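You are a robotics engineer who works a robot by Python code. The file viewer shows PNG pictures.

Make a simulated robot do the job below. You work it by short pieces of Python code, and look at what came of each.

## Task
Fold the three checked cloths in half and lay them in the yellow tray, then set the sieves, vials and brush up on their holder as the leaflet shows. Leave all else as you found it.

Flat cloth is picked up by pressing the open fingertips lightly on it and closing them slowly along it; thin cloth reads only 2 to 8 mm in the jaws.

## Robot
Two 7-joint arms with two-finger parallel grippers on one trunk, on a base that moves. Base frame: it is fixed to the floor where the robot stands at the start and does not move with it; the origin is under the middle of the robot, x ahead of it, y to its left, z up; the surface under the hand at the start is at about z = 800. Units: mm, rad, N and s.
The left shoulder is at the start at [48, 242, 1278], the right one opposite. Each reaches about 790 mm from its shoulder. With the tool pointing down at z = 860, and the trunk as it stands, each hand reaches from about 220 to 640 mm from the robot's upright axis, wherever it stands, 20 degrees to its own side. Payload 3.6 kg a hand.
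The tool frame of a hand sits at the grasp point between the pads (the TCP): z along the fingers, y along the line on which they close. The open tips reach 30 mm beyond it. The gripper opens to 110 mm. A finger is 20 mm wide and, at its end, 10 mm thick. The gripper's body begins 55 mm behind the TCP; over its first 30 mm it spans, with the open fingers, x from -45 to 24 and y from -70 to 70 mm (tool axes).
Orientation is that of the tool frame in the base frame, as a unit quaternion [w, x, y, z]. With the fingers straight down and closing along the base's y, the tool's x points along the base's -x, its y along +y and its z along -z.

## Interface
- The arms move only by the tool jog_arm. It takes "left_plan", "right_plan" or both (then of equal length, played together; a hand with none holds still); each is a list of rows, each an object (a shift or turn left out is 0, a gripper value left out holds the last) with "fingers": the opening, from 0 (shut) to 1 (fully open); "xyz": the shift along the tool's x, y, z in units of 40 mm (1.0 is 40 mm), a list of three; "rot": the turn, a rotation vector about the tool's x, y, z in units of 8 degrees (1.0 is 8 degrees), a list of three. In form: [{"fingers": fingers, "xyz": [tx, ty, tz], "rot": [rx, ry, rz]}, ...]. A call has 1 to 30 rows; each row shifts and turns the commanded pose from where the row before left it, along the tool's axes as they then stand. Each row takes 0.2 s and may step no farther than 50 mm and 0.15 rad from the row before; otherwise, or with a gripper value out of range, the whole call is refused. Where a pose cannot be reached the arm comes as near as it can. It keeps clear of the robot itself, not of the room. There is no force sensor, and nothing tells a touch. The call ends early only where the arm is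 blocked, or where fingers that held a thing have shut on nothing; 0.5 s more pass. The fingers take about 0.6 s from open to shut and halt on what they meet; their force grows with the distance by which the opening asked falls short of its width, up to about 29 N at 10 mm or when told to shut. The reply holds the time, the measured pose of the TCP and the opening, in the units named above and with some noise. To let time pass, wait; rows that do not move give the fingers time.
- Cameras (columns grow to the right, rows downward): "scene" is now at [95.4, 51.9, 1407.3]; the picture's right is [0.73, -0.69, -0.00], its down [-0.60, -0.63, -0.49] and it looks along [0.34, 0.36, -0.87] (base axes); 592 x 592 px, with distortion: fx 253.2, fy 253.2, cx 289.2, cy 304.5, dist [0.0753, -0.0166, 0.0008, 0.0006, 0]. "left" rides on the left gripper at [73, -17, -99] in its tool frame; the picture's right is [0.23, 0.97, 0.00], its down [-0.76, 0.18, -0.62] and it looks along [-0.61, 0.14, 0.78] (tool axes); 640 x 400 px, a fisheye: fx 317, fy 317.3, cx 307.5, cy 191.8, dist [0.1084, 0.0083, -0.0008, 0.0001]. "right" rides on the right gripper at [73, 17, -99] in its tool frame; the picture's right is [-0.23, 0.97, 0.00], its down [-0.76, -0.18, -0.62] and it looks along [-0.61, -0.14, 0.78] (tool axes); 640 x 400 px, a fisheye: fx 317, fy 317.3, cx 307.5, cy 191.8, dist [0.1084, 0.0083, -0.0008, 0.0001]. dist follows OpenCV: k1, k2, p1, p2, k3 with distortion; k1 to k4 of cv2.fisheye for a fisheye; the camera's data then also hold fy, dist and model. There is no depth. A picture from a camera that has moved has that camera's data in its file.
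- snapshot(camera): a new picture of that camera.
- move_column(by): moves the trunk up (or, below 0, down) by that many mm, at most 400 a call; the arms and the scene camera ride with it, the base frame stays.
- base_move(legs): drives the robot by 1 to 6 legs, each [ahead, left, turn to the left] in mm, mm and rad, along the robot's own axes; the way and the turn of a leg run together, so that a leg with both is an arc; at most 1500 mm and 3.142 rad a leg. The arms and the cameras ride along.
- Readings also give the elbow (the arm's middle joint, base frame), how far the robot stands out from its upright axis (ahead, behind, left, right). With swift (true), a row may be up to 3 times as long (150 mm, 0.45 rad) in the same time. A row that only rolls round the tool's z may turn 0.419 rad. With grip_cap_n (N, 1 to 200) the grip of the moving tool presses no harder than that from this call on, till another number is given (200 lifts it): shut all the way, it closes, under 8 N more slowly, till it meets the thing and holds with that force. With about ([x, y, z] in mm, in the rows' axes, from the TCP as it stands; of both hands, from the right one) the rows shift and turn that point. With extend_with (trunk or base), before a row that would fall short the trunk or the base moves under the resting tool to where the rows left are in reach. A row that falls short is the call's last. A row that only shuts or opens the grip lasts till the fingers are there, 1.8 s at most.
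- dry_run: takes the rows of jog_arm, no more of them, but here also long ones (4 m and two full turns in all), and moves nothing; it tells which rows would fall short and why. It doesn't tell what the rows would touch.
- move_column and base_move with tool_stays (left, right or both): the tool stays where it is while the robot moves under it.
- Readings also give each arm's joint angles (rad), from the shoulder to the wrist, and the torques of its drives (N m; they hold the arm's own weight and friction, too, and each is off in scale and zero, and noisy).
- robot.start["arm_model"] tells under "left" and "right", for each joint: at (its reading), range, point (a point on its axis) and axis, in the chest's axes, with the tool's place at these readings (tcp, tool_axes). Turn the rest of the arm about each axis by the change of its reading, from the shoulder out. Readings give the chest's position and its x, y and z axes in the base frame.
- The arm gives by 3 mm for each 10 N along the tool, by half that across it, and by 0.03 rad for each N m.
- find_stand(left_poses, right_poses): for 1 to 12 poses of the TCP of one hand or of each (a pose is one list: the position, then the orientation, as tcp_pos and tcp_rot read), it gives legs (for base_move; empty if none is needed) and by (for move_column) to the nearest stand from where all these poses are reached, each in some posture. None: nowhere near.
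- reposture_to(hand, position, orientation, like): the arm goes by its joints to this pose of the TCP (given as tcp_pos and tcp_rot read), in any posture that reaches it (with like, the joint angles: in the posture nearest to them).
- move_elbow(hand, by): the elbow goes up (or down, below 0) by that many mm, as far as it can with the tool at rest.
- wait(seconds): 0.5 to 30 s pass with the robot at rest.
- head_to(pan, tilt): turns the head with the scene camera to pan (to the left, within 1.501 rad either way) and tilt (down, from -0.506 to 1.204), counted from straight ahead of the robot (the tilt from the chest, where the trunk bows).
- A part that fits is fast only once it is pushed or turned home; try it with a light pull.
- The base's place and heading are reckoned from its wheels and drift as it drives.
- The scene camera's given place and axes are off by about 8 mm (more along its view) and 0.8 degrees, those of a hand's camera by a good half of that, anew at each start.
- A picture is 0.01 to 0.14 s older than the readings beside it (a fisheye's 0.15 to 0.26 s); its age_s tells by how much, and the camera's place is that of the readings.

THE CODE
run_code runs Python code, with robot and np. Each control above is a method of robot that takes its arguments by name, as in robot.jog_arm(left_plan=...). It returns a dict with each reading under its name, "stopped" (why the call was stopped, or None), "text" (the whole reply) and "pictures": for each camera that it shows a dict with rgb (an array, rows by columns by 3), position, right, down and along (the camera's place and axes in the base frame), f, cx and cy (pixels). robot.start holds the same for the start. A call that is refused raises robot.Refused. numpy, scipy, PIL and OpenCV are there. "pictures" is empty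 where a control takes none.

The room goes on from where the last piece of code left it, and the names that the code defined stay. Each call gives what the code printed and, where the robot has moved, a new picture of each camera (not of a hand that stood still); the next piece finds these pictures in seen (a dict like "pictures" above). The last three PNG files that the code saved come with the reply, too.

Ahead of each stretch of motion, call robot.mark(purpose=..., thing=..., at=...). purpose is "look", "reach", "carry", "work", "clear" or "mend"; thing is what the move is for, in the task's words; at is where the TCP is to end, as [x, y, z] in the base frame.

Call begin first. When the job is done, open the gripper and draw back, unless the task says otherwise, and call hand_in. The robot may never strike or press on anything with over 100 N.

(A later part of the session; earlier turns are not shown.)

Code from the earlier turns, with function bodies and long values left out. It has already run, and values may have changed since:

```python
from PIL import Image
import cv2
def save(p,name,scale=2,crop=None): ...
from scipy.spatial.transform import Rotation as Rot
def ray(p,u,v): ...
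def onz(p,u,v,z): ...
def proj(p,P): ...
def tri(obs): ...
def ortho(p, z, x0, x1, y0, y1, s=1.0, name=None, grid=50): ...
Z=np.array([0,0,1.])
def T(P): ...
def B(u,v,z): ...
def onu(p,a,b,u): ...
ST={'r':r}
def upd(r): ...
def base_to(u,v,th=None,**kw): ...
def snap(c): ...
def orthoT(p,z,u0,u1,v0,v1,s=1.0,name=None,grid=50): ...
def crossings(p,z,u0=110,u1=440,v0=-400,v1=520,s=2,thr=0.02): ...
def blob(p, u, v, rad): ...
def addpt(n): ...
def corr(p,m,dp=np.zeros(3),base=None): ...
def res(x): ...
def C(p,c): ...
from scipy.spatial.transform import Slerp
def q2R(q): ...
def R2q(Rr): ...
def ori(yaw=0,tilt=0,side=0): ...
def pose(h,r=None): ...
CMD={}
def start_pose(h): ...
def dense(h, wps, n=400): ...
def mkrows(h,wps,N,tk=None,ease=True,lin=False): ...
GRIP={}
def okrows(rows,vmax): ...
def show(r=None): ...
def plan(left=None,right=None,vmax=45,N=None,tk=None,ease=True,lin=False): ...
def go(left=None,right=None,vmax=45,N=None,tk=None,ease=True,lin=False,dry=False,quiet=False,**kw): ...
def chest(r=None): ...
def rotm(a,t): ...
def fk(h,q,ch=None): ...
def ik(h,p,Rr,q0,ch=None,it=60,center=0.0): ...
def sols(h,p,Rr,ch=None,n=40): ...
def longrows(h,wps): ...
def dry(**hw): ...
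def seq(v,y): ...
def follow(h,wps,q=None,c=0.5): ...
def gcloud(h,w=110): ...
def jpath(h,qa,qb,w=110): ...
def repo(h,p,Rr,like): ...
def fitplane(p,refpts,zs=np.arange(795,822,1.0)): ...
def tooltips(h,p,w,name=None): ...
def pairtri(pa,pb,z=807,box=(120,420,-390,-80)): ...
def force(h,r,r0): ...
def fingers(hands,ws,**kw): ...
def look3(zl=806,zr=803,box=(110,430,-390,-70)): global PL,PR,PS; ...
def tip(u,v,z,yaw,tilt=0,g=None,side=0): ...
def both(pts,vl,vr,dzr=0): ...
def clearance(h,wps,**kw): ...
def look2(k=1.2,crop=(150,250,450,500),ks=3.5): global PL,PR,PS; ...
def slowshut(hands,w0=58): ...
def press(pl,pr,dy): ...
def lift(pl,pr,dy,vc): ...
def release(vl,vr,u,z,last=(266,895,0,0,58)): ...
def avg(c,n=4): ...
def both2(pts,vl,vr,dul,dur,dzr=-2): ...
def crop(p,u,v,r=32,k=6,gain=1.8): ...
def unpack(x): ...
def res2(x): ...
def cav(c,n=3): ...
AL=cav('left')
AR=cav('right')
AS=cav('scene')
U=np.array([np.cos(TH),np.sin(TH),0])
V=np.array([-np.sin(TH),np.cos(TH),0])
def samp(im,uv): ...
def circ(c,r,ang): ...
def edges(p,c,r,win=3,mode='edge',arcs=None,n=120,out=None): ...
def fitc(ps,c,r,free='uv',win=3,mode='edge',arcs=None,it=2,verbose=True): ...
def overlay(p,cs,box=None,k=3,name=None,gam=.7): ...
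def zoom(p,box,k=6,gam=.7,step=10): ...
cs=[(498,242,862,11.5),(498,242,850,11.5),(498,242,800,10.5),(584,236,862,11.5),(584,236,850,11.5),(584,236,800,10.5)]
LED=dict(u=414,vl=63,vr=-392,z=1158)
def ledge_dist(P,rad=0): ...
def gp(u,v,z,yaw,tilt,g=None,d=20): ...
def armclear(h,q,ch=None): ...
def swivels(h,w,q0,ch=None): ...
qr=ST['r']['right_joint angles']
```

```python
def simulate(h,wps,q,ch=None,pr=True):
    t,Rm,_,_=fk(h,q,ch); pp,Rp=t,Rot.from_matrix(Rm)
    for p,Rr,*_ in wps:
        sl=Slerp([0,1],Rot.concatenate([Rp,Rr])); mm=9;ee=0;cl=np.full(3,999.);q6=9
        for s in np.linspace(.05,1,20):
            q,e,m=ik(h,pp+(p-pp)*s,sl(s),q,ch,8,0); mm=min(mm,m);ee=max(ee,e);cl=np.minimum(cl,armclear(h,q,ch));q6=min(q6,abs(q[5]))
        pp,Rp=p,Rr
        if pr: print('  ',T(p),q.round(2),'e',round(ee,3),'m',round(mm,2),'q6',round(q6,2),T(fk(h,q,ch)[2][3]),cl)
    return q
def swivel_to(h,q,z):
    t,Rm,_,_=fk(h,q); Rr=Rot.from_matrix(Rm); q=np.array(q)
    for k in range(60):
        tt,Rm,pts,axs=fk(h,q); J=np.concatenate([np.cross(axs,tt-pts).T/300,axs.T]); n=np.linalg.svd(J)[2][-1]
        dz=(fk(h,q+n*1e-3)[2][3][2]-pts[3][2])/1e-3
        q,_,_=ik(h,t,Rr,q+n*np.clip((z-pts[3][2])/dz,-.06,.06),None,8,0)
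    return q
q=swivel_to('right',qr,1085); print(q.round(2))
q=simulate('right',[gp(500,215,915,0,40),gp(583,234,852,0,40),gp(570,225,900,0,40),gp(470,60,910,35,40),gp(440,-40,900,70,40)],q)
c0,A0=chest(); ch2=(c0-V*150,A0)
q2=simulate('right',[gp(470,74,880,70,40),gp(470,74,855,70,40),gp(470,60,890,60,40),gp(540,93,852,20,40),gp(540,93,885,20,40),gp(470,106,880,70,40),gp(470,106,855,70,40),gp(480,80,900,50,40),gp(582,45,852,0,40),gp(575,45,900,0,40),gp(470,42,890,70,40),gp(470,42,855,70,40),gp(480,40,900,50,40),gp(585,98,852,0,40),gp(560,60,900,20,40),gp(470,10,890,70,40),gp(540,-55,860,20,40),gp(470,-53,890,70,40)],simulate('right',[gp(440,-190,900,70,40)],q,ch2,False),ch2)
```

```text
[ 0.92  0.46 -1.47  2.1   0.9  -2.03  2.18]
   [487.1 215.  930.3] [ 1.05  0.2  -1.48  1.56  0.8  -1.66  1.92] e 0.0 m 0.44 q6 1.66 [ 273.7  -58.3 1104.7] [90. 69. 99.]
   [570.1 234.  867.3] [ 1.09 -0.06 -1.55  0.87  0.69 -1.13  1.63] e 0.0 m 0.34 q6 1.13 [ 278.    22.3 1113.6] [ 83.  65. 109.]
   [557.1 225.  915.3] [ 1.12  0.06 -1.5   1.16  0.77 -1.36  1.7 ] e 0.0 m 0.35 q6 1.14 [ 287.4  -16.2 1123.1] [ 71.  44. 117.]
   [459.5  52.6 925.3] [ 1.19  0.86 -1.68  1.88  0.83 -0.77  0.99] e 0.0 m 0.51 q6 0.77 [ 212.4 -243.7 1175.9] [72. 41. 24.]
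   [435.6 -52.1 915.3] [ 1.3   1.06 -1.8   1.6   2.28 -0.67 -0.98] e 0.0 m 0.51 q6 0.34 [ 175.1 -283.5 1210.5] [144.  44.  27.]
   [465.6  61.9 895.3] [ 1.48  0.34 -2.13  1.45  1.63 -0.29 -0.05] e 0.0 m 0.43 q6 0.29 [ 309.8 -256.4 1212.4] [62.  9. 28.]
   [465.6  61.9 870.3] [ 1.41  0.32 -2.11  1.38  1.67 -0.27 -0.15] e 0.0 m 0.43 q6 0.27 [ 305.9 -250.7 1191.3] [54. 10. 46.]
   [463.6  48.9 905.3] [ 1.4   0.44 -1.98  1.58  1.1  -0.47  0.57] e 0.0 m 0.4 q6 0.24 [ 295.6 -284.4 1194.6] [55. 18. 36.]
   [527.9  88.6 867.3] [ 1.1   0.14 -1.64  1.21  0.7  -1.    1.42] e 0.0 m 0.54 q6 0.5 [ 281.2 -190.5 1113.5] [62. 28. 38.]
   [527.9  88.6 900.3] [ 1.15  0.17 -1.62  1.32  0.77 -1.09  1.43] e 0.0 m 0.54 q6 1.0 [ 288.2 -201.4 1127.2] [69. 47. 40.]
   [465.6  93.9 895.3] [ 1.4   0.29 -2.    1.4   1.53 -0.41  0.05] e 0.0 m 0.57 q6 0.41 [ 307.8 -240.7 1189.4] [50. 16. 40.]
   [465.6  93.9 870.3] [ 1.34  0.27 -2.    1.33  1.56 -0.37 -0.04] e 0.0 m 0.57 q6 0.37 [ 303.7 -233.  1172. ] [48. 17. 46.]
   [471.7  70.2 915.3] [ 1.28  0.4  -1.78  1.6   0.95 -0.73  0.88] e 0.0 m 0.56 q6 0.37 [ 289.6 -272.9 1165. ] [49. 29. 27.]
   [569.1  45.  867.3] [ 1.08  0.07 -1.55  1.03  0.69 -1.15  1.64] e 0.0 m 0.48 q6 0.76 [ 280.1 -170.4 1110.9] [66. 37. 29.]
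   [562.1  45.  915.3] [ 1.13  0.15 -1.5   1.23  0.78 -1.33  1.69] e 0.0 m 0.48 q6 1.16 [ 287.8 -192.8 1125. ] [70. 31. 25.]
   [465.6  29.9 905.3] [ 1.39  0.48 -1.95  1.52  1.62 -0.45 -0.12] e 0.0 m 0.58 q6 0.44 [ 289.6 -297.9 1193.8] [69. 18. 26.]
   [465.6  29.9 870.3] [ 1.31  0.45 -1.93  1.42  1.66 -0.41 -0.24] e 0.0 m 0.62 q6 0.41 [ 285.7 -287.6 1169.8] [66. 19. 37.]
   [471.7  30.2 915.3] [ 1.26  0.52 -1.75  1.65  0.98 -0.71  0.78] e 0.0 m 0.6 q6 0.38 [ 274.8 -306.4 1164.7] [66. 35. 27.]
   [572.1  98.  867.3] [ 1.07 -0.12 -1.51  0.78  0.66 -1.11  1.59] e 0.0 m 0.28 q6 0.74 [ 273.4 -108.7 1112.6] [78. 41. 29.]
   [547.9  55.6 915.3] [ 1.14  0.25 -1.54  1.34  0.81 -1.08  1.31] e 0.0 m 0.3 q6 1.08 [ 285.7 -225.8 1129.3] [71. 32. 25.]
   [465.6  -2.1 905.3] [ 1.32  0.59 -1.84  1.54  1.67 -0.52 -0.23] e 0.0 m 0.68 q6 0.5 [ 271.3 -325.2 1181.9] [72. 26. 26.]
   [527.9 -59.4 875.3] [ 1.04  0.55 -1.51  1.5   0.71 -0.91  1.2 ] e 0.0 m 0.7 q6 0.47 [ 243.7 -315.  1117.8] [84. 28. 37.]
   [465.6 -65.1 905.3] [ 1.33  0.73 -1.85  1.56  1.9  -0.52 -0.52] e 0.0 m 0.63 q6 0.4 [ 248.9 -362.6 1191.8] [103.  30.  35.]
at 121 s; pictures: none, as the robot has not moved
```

```python
im=cv2.resize(AS['rgb'],None,fx=2,fy=2,interpolation=cv2.INTER_CUBIC)
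for h in('left','right'):
    t,Rm,pts,_=fk(h,ST['r'][h+'_joint angles'])
    for P,rad in [(pts[5],55),(pts[5],72),(pts[3],60),(pts[4],48),((pts[4]+pts[5])/2,48)]:
        d=P-AS['position']; d/=np.linalg.norm(d); a=np.cross(d,Z); a/=np.linalg.norm(a); b=np.cross(d,a); an=np.linspace(0,6.28,40)
        for q in proj(AS,P+rad*(np.outer(np.cos(an),a)+np.outer(np.sin(an),b))): cv2.circle(im,(int(q[0]*2),int(q[1]*2)),1,(255,0,255),-1)
    for q in proj(AS,t+gcloud(h,ST['r'][h+'_grip_width'])@Rm.T): cv2.circle(im,(int(q[0]*2),int(q[1]*2)),2,(255,255,0),-1)
Image.fromarray(im[500:950]).save('a.png')
for tl,yw in((32,65),):
    q=swivel_to('right',qr,1075)
    q=simulate('right',[gp(500,215,915,0,tl),gp(583,234,852,0,tl),gp(570,225,900,0,tl),gp(470,120,900,15,tl),gp(400,-60,890,40,tl),gp(470,74,880,yw,tl),gp(470,74,855,yw,tl),gp(470,60,880,50,tl),gp(540,93,852,20,tl),gp(540,93,885,20,tl),gp(470,106,880,yw,tl),gp(470,106,855,yw,tl),gp(480,80,885,50,tl),gp(582,45,852,0,tl),gp(575,45,880,0,tl),gp(470,42,880,yw,tl),gp(470,42,855,yw,tl),gp(480,40,885,50,tl),gp(585,98,852,0,tl),gp(560,40,880,20,tl),gp(470,10,880,yw,tl),gp(540,-55,860,20,tl),gp(470,-53,885,20,tl)],q)
```

```text
[489.4 215.  932. ] [ 1.04  0.17 -1.37  1.5   0.95 -1.71  1.8 ] e 0.0 m 0.44 q6 1.71 [ 273.5  -50.5 1103. ] [91. 55. 87.]
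   [572.4 234.  869. ] [ 1.09 -0.11 -1.42  0.75  0.84 -1.17  1.42] e 0.0 m 0.29 q6 1.17 [ 278.1   37.8 1118.7] [81. 54. 97.]
   [559.4 225.  917. ] [ 1.11  0.02 -1.37  1.07  0.92 -1.41  1.54] e 0.0 m 0.3 q6 1.18 [ 287.1   -3.7 1123.6] [ 71.  35. 109.]
   [459.8 117.3 917. ] [ 1.    0.56 -1.42  1.81  0.92 -1.42  1.46] e 0.0 m 0.45 q6 1.42 [ 238.7 -168.1 1113.6] [73. 34. 27.]
   [391.9 -66.8 907. ] [ 1.01  1.21 -1.54  1.97  1.17 -0.7   0.41] e 0.0 m 0.53 q6 0.7 [ 122.4 -305.7 1196.7] [125.  50.  26.]
   [465.5  64.4 897. ] [ 1.15  0.75 -1.57  1.58  1.61 -0.83 -0.16] e 0.0 m 0.56 q6 0.71 [ 230.4 -217.5 1160.3] [124.  36.  27.]
   [465.5  64.4 872. ] [ 1.11  0.72 -1.57  1.52  1.6  -0.78 -0.21] e 0.0 m 0.93 q6 0.78 [ 230.  -209.8 1147.6] [124.  37.  29.]
   [463.2  51.9 897. ] [ 1.12  0.8  -1.56  1.69  1.3  -0.82  0.32] e 0.0 m 0.82 q6 0.78 [ 218.4 -228.8 1158.2] [125.  47.  29.]
   [530.   89.4 869. ] [ 1.05  0.5  -1.46  1.42  0.95 -1.02  1.05] e 0.0 m 0.83 q6 0.82 [ 251.6 -151.  1117.4] [107.  47.  30.]
   [530.   89.4 902. ] [ 1.09  0.54 -1.45  1.5   1.01 -1.11  1.08] e 0.0 m 0.91 q6 1.02 [ 255.1 -161.  1131.6] [101.  33.  23.]
   [465.5  96.4 897. ] [ 1.14  0.68 -1.55  1.58  1.54 -0.86 -0.05] e 0.0 m 0.93 q6 0.85 [ 240.6 -199.5 1151.3] [102.  34.  23.]
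   [465.5  96.4 872. ] [ 1.1   0.65 -1.55  1.51  1.52 -0.81 -0.11] e 0.0 m 0.94 q6 0.81 [ 239.1 -191.9 1138.8] [114.  38.  29.]
   [473.2  71.9 902. ] [ 1.12  0.74 -1.53  1.66  1.3  -0.86  0.35] e 0.0 m 0.85 q6 0.81 [ 229.  -214.2 1152.4] [116.  39.  23.]
   [571.4  45.  869. ] [ 1.05  0.44 -1.39  1.24  0.91 -1.13  1.31] e 0.0 m 0.84 q6 0.87 [ 259.3 -133.3 1115.8] [100.  40.  25.]
   [564.4  45.  897. ] [ 1.07  0.49 -1.37  1.36  0.95 -1.23  1.36] e 0.0 m 0.85 q6 1.13 [ 258.5 -147.9 1125.4] [99. 31. 28.]
   [465.5  32.4 897. ] [ 1.11  0.82 -1.5   1.58  1.68 -0.86 -0.26] e 0.0 m 0.92 q6 0.83 [ 214.3 -232.8 1158.2] [102.  32.  28.]
   [465.5  32.4 872. ] [ 1.06  0.78 -1.5   1.51  1.67 -0.82 -0.32] e 0.0 m 0.94 q6 0.82 [ 214.4 -225.1 1145.8] [140.  40.  29.]
   [473.2  31.9 902. ] [ 1.1   0.83 -1.51  1.66  1.39 -0.83  0.21] e 0.0 m 0.86 q6 0.8 [ 211.9 -235.2 1158.6] [140.  40.  23.]
   [574.4  98.  869. ] [ 1.05  0.3  -1.38  1.15  0.88 -1.18  1.36] e 0.0 m 0.7 q6 0.84 [ 270.1  -91.9 1109.7] [92. 41. 25.]
   [550.   36.4 897. ] [ 1.08  0.61 -1.41  1.42  1.08 -1.    0.88] e 0.0 m 0.72 q6 1.0 [ 245.1 -181.2 1136. ] [92. 32. 28.]
   [465.5   0.4 897. ] [ 1.07  0.87 -1.44  1.56  1.75 -0.89 -0.37] e 0.0 m 0.96 q6 0.83 [ 200.1 -245.8 1158.9] [113.  32.  28.]
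   [530.  -58.6 877. ] [ 1.03  0.82 -1.42  1.44  1.15 -0.82  0.66] e 0.0 m 0.96 q6 0.77 [ 206.1 -233.1 1145.9] [148.  40.  29.]
   [460.  -56.6 902. ] [ 0.97  1.01 -1.4   1.81  1.01 -0.92  0.91] e 0.0 m 0.7 q6 0.82 [ 163.2 -273.2 1161.8] [150.  52.  34.]
at 121 s; pictures: a.png
```

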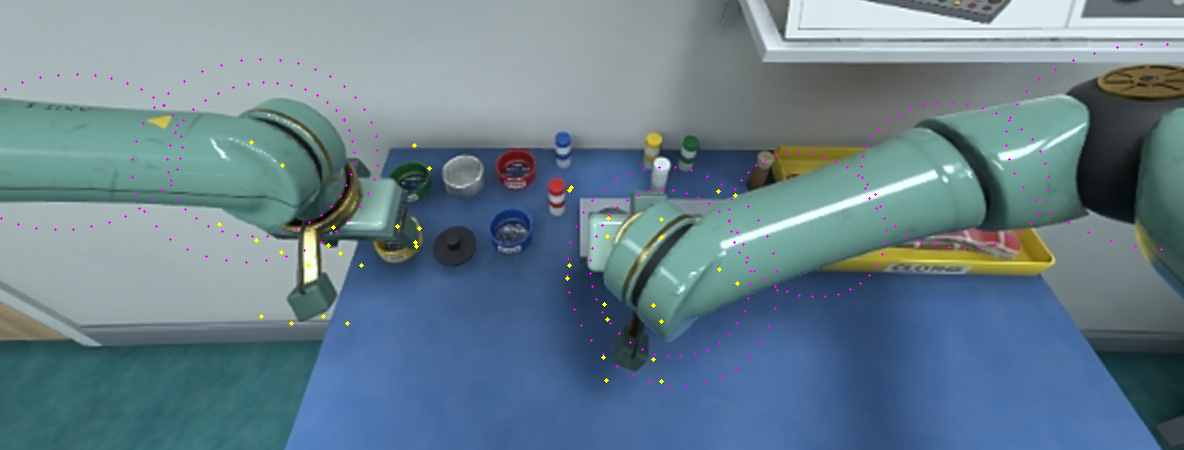

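```python
robot.mark(purpose="reach",thing="blue vial",at=gp(583,234,852,0,32)[0].tolist())
r=upd(robot.move_elbow(hand='right',by=-120)); CMD.clear(); show()
TV=32; TS=15
Wr=[gp(490,212,920,0,TV+2,40),gp(583-45*np.sin(np.radians(TV)),234,852+45*np.cos(np.radians(TV)),0,TV,40)]
Wl=[gp(470,420,915,-12,TS,72),gp(543-12,378+5.5,875,-25,TS,70)]
rr=robot.dry_run(**{h+'_plan':o[0] for h,o in plan(left=Wl,right=Wr,vmax=30).items()}); print(rr['text'])
if 'every row' in rr['text'] and r['right_elbow'][2]<1110:
    r=go(left=Wl,right=Wr,vmax=30)
    AL=cav('left');AR=cav('right');AS=cav('scene')
    cs=[(583,234,859,11.5),(583,234,849,11.5),(583,234,799,10.5)]
    overlay(AR,cs,(200,0,440,260),4,'a.png')
    c=fitc(AL,(543,378,834),27.6,'uvz',4,'ridge')
    overlay(AL,[c],(120,0,500,260),3,'b.png')
```

```text
left [376.9 435.8 955.2] grip 74.4  q [1.578, 0.906, -1.993, 2.154, 1.361, -1.36, 1.805] elb [ 237.4  687.5 1251. ] tq [10.06, -1.73, 6.91, 1.92, -0.19, -0.08, 0.15]
right [380.4 146.7 948.7] grip 40.6  q [0.878, 0.461, -1.428, 2.098, 0.883, -2.042, 2.145] elb [ 225.7 -137.6 1078.1] tq [12.12, -1.6, 4.71, 4.35, -0.5, -0.31, 0.08]
t 122.8 stopped None chest [  -1.2  220.5 1279.2]
every row is in reach
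8 rows
left [526.4 385.5 894.2] grip 71.5 err [ 0.  -0.2 -0.1] [-0.001 -0.002  0.005] q [1.41, 0.529, -1.857, 1.356, 1.574, -1.056, 0.834] elb [ 296.3  590.9 1204. ] tq [14.4, -0.93, 7.24, 0.94, -0.16, 0.05, 0.18]
right [548.5 234.7 906.6] grip 40.6 err [-0.   0.7 -0.5] [-0.004 -0.001  0.002] q [1.087, 0.003, -1.382, 1.077, 0.885, -1.421, 1.571] elb [ 282.1    1.8 1117. ] tq [17.66, -4.31, 4.69, 3.68, -0.31, -0.15, 0.07]
t 125.4 stopped None chest [  -1.3  220.6 1279.6]
[546.54 378.68 835.17  27.6 ] inl 119/120
at 125 s; pictures: scene, right, left, a.png, b.png
```

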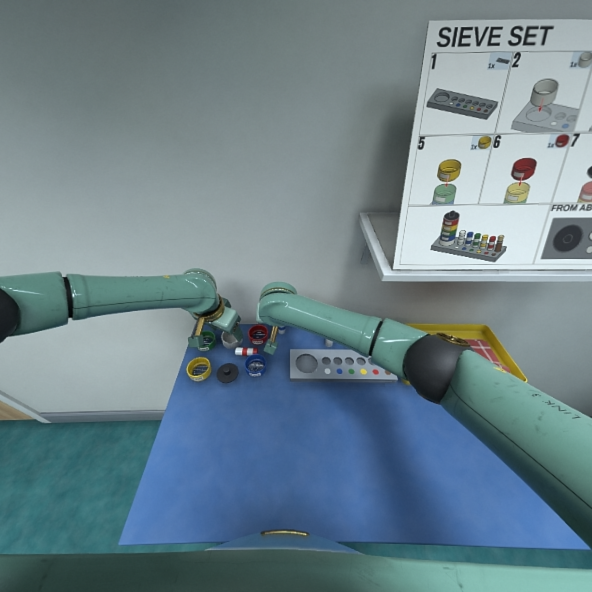

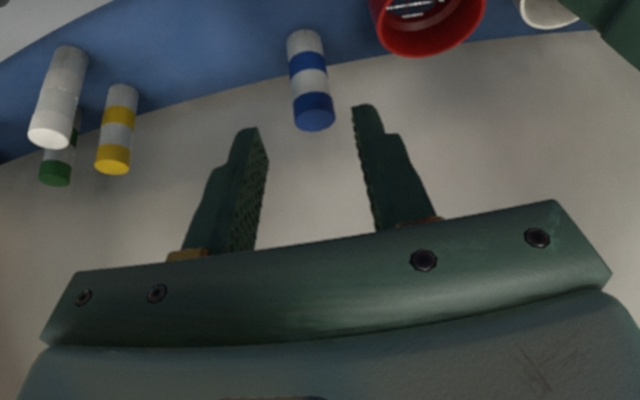

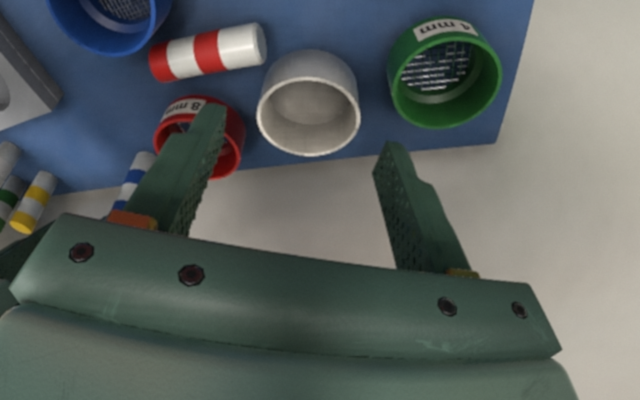

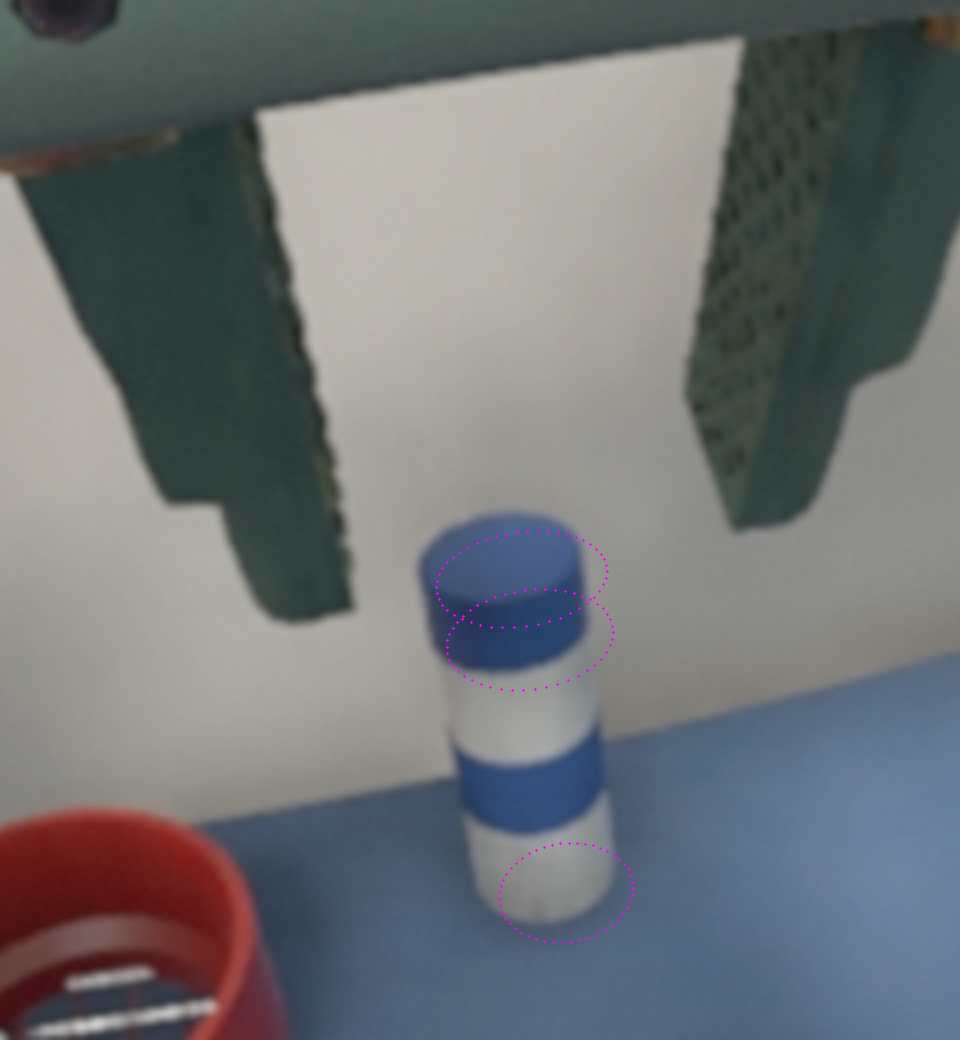

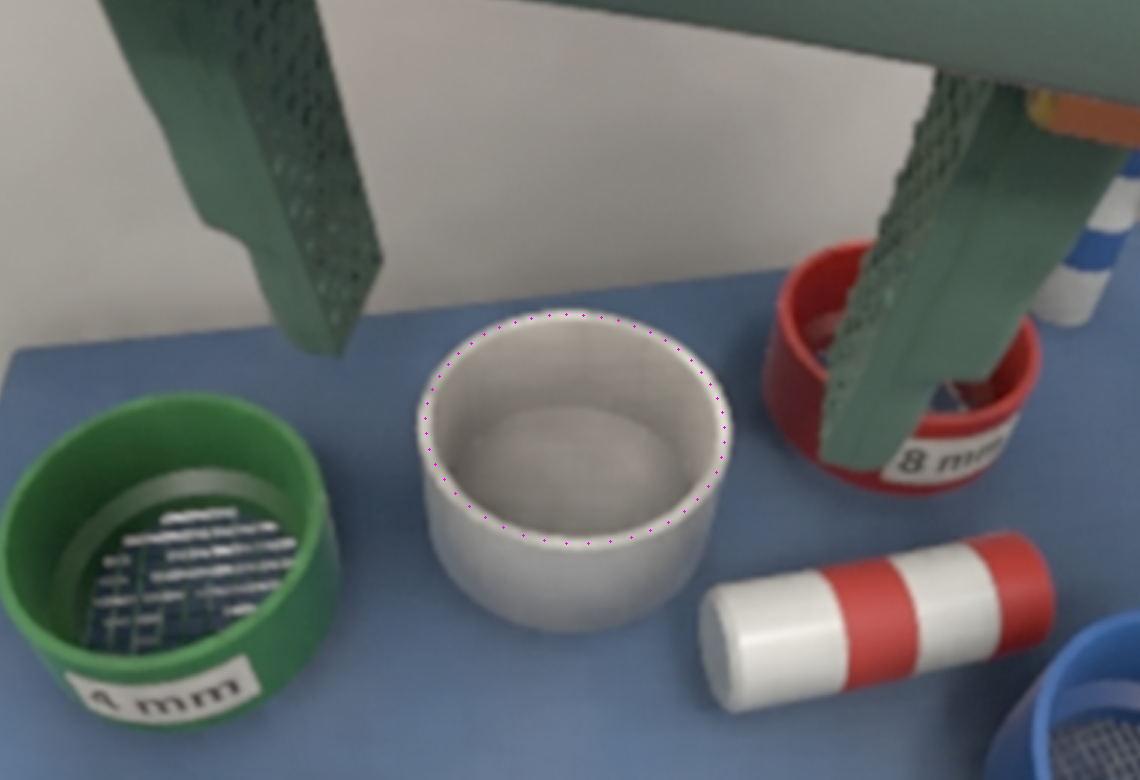

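```python
orthoT(AL,814,420,600,250,480,4,'a.png',20)
orthoT(AS,822,380,640,-100,520,2,'b.png',20)
for z in (858,860,862): print(z,T(onz(AR,313.8,120.2,z)))
for z in (798,800,802): print(z,T(onz(AR,304.5,29,z)))
cs=[(587,236.7,860,11),(587,236.7,850,11),(587,236.7,800,10.3)]
overlay(AR,cs,(260,10,370,150),6,'c.png')
for n,c in dict(green=(531,452)).items(): print(n); fitc(AL,(*c,835),27.6,'uvz',4,'ridge')
for n,c in dict(yellow=(443,447),blue=(455,301)).items(): print(n); fitc(AS,(*c,835),27.6,'uv',4,'ridge')
```

```text
858 [590.3 235.4 858. ]
860 [587.1 235.7 860. ]
862 [584. 236. 862.]
798 [578.9 239.1 798. ]
800 [577.1 239.3 800. ]
802 [575.3 239.4 802. ]
green
[535.63 453.87 833.12  27.6 ] inl 114/119
yellow
[443.98 449.89 835.    27.6 ] inl 119/120
blue
[454.45 301.74 835.    27.6 ] inl 69/87
at 125 s; pictures: a.png, b.png, c.png
```

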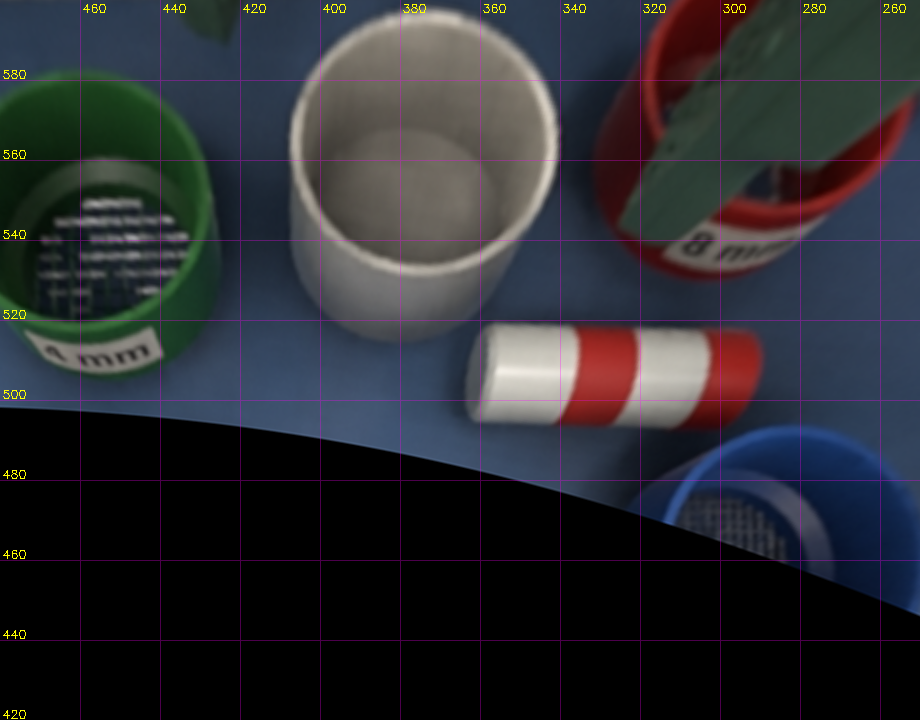

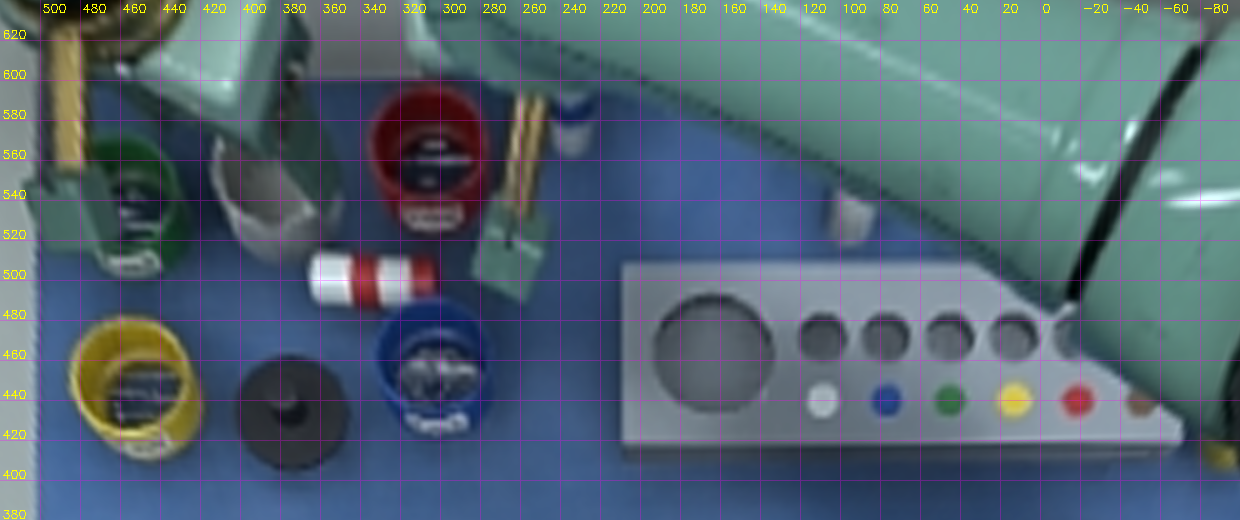

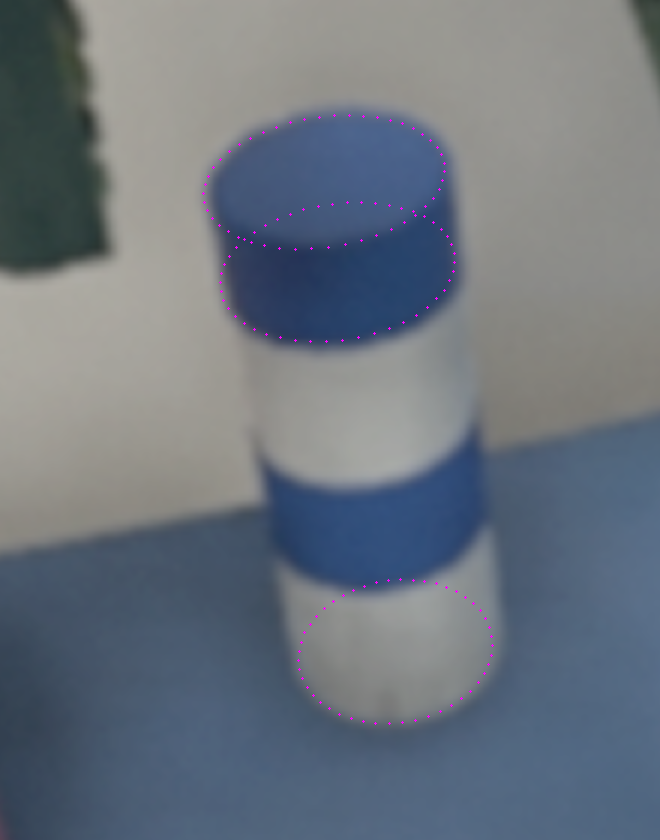

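```python
def shut(h,**kw):
    r=upd(robot.jog_arm(**{h+'_plan':[{'fingers':0}]},**kw)); GRIP[h]=0; show(r); return r
def opn(h,w,**kw):
    r=upd(robot.jog_arm(**{h+'_plan':[{'fingers':w/110}]},**kw)); GRIP[h]=w; show(r); return r
w=gp(587.3,236.2,852,0,TV,34)
robot.mark(purpose="reach",thing="blue vial",at=w[0].tolist())
r=go(right=[w],vmax=14)
BV0=cav('right')
r=shut('right',grip_cap_n=15)
BV1=cav('right')
cs=[(587.3,236.2,860,11),(587.3,236.2,850,11),(587.3,236.2,800,10.8)]
Image.fromarray(np.hstack([overlay(BV0,cs,(230,10,380,200),4),overlay(BV1,cs,(230,10,380,200),4)])).save('a.png')
```

```text
5 rows
left [526.4 385.5 894.3] grip 71.5 err [ 0.  -0.2 -0. ] [-0.001 -0.002  0.005] q [1.41, 0.529, -1.857, 1.356, 1.574, -1.056, 0.834] elb [ 296.3  590.9 1204. ] tq [13.58, -1.07, 7.54, 0.89, -0.1, 0.09, 0.09]
right [576.1 236.7 869.2] grip 33.6 err [-0.6  0.5  0.2] [-0.004  0.002  0.002] q [1.089, -0.14, -1.401, 0.703, 0.834, -1.152, 1.382] elb [ 276.4   46.8 1121. ] tq [16.92, -3.99, 3.1, 3.48, -0.27, -0.09, 0.08]
t 127.0 stopped None chest [  -1.3  220.5 1279.6]
left [526.3 385.5 894.3] grip 71.5 err [-0.  -0.2 -0. ] [-0.001 -0.002  0.005] q [1.41, 0.529, -1.857, 1.356, 1.574, -1.056, 0.834] elb [ 296.3  590.9 1204. ] tq [13.52, -1.25, 7.24, 0.9, -0.1, 0.09, 0.05]
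right [576.4 236.3 869.2] grip 20.9 err [-0.3  0.1  0.2] [-0.004  0.003 -0.004] q [1.089, -0.145, -1.4, 0.695, 0.834, -1.154, 1.382] elb [ 276.5   47.5 1121. ] tq [16.84, -4.5, 3.27, 2.84, -0.11, 0.12, 0.02]
t 128.0 stopped None chest [  -1.5  220.5 1279.6]
at 128 s; pictures: scene, right, a.png
```

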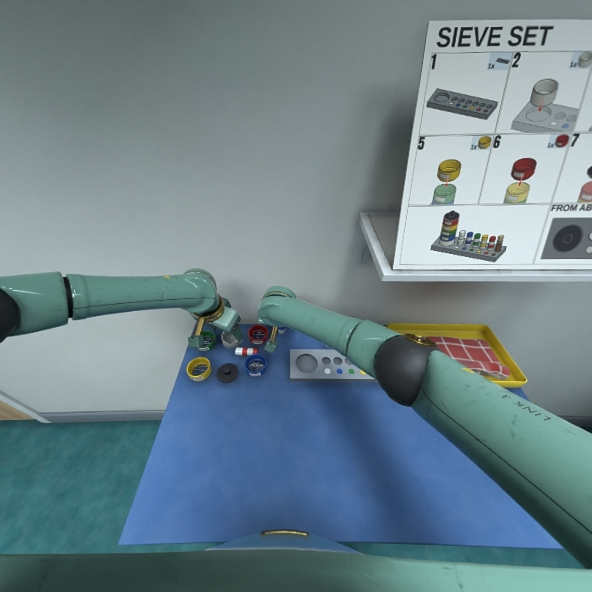

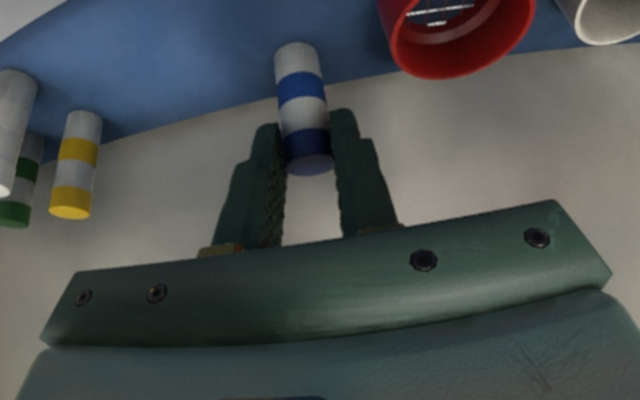

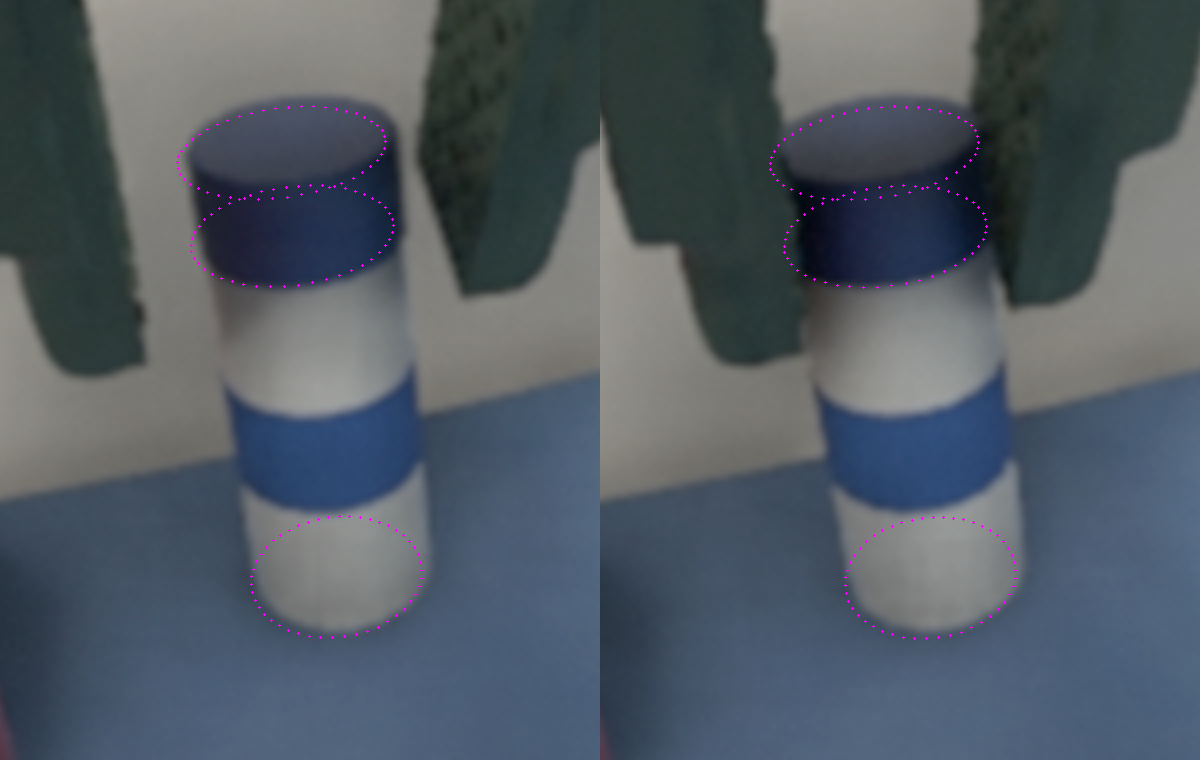

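```python
BVpose=pose('right')
Wr=[gp(583,234,885,0,TV),gp(500,160,902,10,TV),gp(400,-70,892,40,TV)]
Wl=[(CMD['left'][0],CMD['left'][1],70),gp(542,380.5,858,-25,TS,70),gp(546.5,378.7,828,-25,TS,70)]
robot.mark(purpose="reach",thing="white pan of the sieve set",at=Wl[-1][0].tolist())
r=go(left=Wl,right=Wr,vmax=36,tk=[.2,.48,1])
AL=cav('left')
c=fitc(AL,(546.5,378.7,835),27.6,'uvz',3,'ridge',[(-60-25,60-25),(120-25,240-25)])
overlay(AL,[c,(c[0],c[1],803.5,29)],(120,0,500,260),3,'a.png');
```

```text
18 rows
left [542.4 381.  847.9] grip 71.5 err [0.6 0.2 0.6] [-0.    -0.002 -0.003] q [1.306, 0.426, -1.831, 1.129, 1.576, -0.976, 0.684] elb [ 299.   561.2 1171.1] tq [13.98, -0.9, 6.35, 0.94, -0.11, 0.12, 0.09]
right [390.8 -76.6 909.3] grip 20.9 err [-1.1  0.2  0.3] [ 0.005 -0.003  0.001] q [0.986, 1.237, -1.503, 1.963, 1.216, -0.684, 0.34] elb [ 114.1 -308.1 1199. ] tq [10.58, 4.95, 6.05, 2.71, 0.15, 0.25, 0.06]
t 132.1 stopped None chest [  -1.1  220.3 1278.7]
[548.21 379.84 833.45  27.6 ] inl 69/75
at 132 s; pictures: scene, right, left, a.png
```

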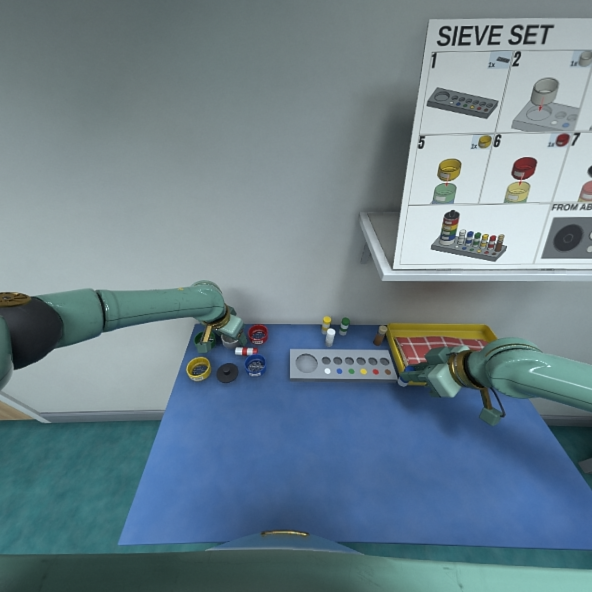

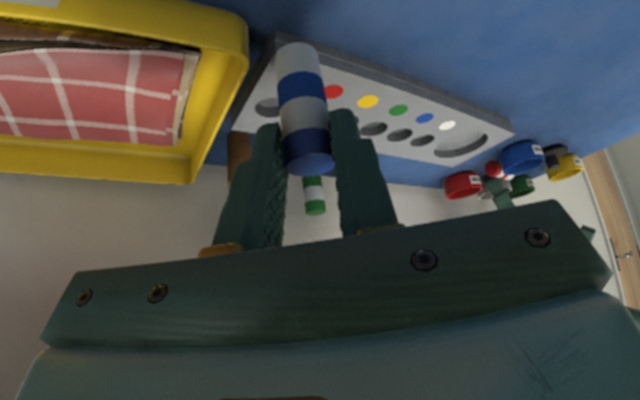

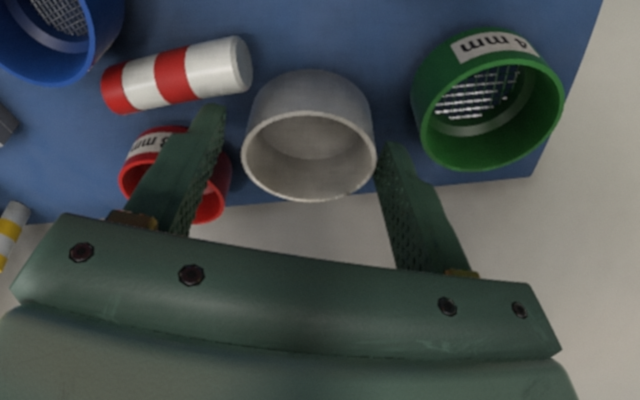

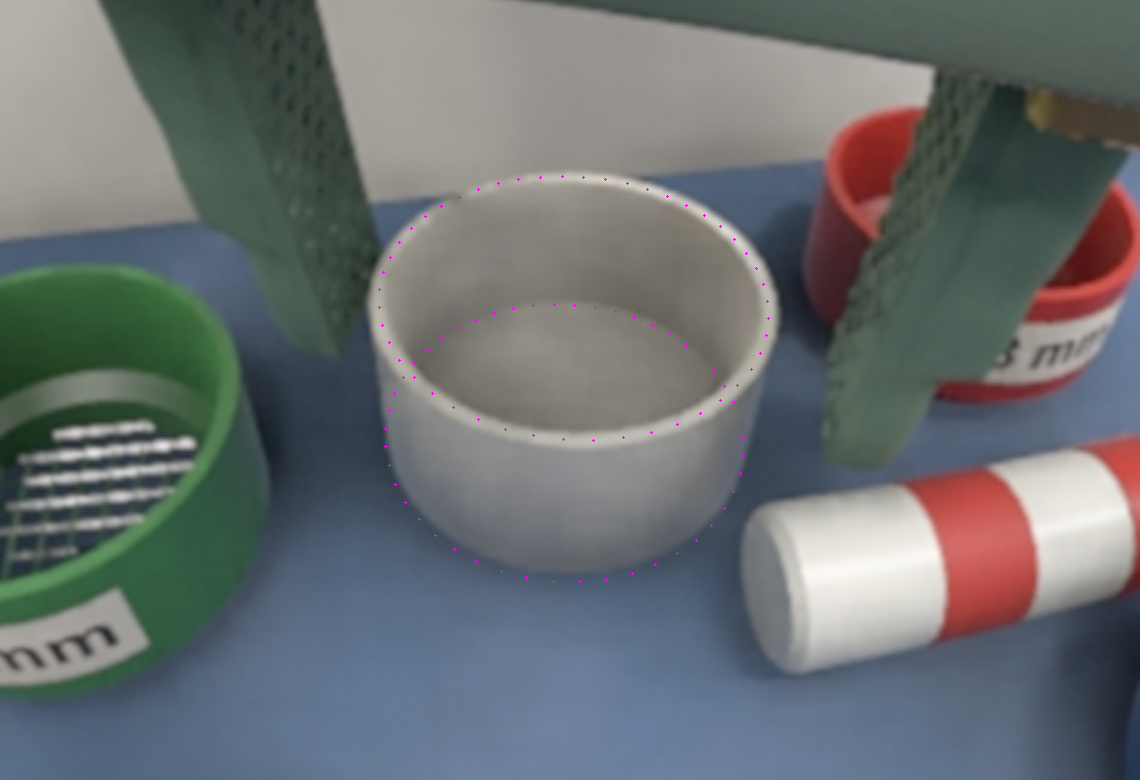

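```python
r=shut('left',grip_cap_n=15)
PAN0=cav('left'); PANpose=pose('left')
c=fitc(PAN0,(548,379.5,833.5),27.6,'uvz',2,'ridge',[(-55-25,55-25),(125-25,235-25)])
def intool(P,ps=None):
    t,Rr=ps or pose('left'); return Rr.inv().apply(np.array(P)-t)
print(intool(B(*c[:3])))
orthoT(PAN0,c[2],c[0]-45,c[0]+45,c[1]-45,c[1]+45,9,'a.png',10)
overlay(PAN0,[c],(200,40,420,240),4,'b.png');
```

```text
left [542.  380.9 847.7] grip 57.4 err [0.2 0.  0.4] [ 0.    -0.    -0.001] q [1.319, 0.421, -1.864, 1.126, 1.593, -0.955, 0.682] elb [ 300.6  559.7 1174.8] tq [13.78, -1.12, 6.32, 0.84, -0.03, 0.03, 0.12]
right [391.  -76.4 909.5] grip 20.9 err [-0.9  0.4  0.5] [ 0.004 -0.001 -0.   ] q [0.986, 1.234, -1.503, 1.962, 1.213, -0.686, 0.344] elb [ 114.9 -308.3 1200. ] tq [10.24, 4.83, 6.08, 2.64, 0.11, 0.3, 0.05]
t 133.2 stopped None chest [  -1.2  220.2 1279.5]
[546.84 377.27 833.72  27.6 ] inl 67/69
[-2.08264245 -1.26645867 15.03424506]
at 133 s; pictures: scene, left, a.png, b.png
```

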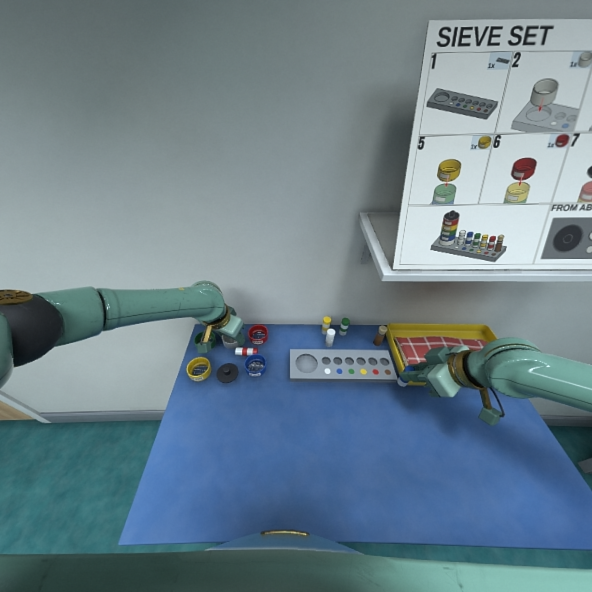

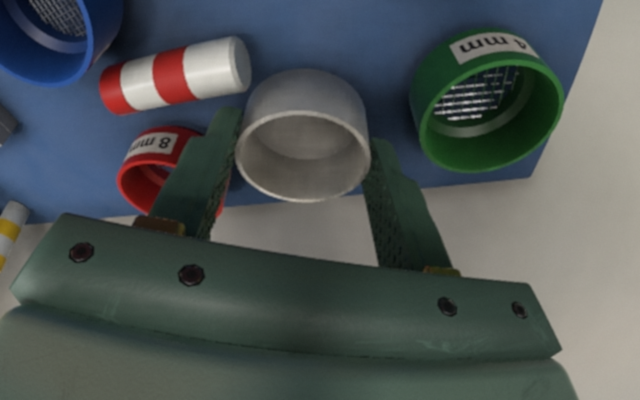

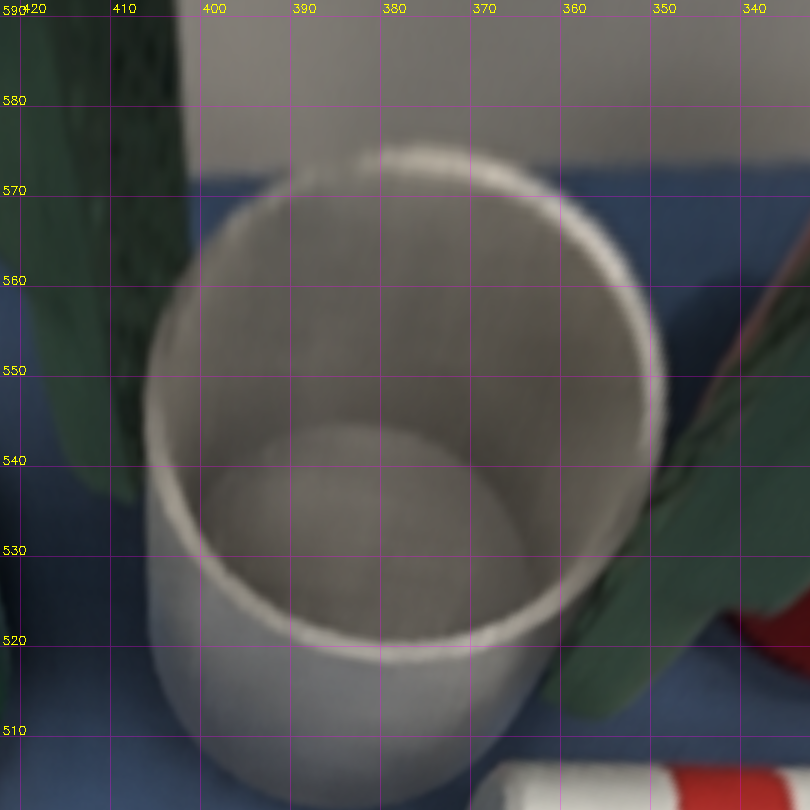

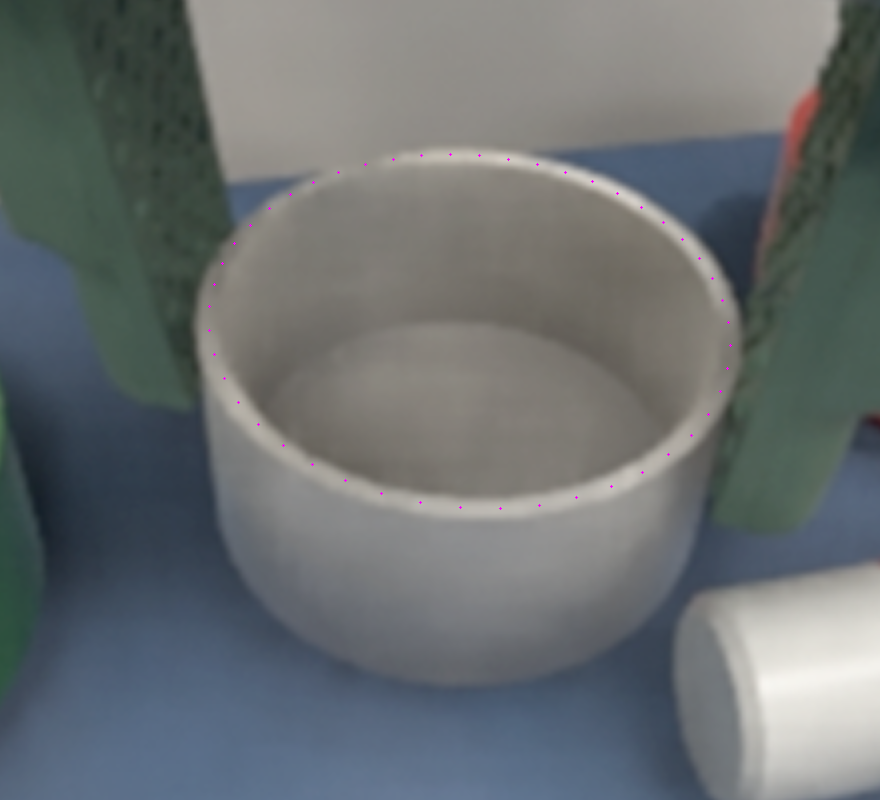

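```python
YS=-10
W=[gp(544,377,862,-25,TS),gp(505,270,882,-17,TS),gp(463,163,864,YS,TS)]
robot.mark(purpose="carry",thing="white pan of the sieve set",at=gp(463,163,836,YS,TS)[0].tolist())
r=go(left=W,vmax=32)
AL=cav('left'); AS=cav('scene')
t,Rr=pose('left'); c0=T(t+Rr.apply([-2.08,-1.27,15.03]))
c=fitc(AL,c0,27.6,'uvz',2,'ridge',[(-55+YS,55+YS),(125+YS,235+YS)]); print(intool(B(*c[:3])))
orthoT(AL,821,400,530,0,230,5,'a.png',10);
```

```text
14 rows
left [457.9 163.3 883.9] grip 57.4 err [ 0.  -0.6  0.6] [-0.002  0.001  0.001] q [1.395, -0.037, -1.944, 1.21, 1.513, -1.243, 1.63] elb [ 319.2  418.7 1189. ] tq [12.75, -2.69, 7.04, 1.1, -0.21, 0.1, 0.11]
right [391.  -76.2 909.7] grip 20.9 err [-0.8  0.6  0.7] [ 0.002 -0.001 -0.001] q [0.986, 1.236, -1.503, 1.963, 1.215, -0.686, 0.344] elb [ 115.  -308.4 1199.1] tq [10.34, 4.69, 6.09, 2.4, 0.06, 0.29, 0.09]
t 136.6 stopped None chest [  -1.2  220.4 1278.8]
[463.74 161.13 869.5   27.6 ] inl 73/74
[-2.17321157 -1.10426817 15.48222505]
at 137 s; pictures: scene, left, a.png
```

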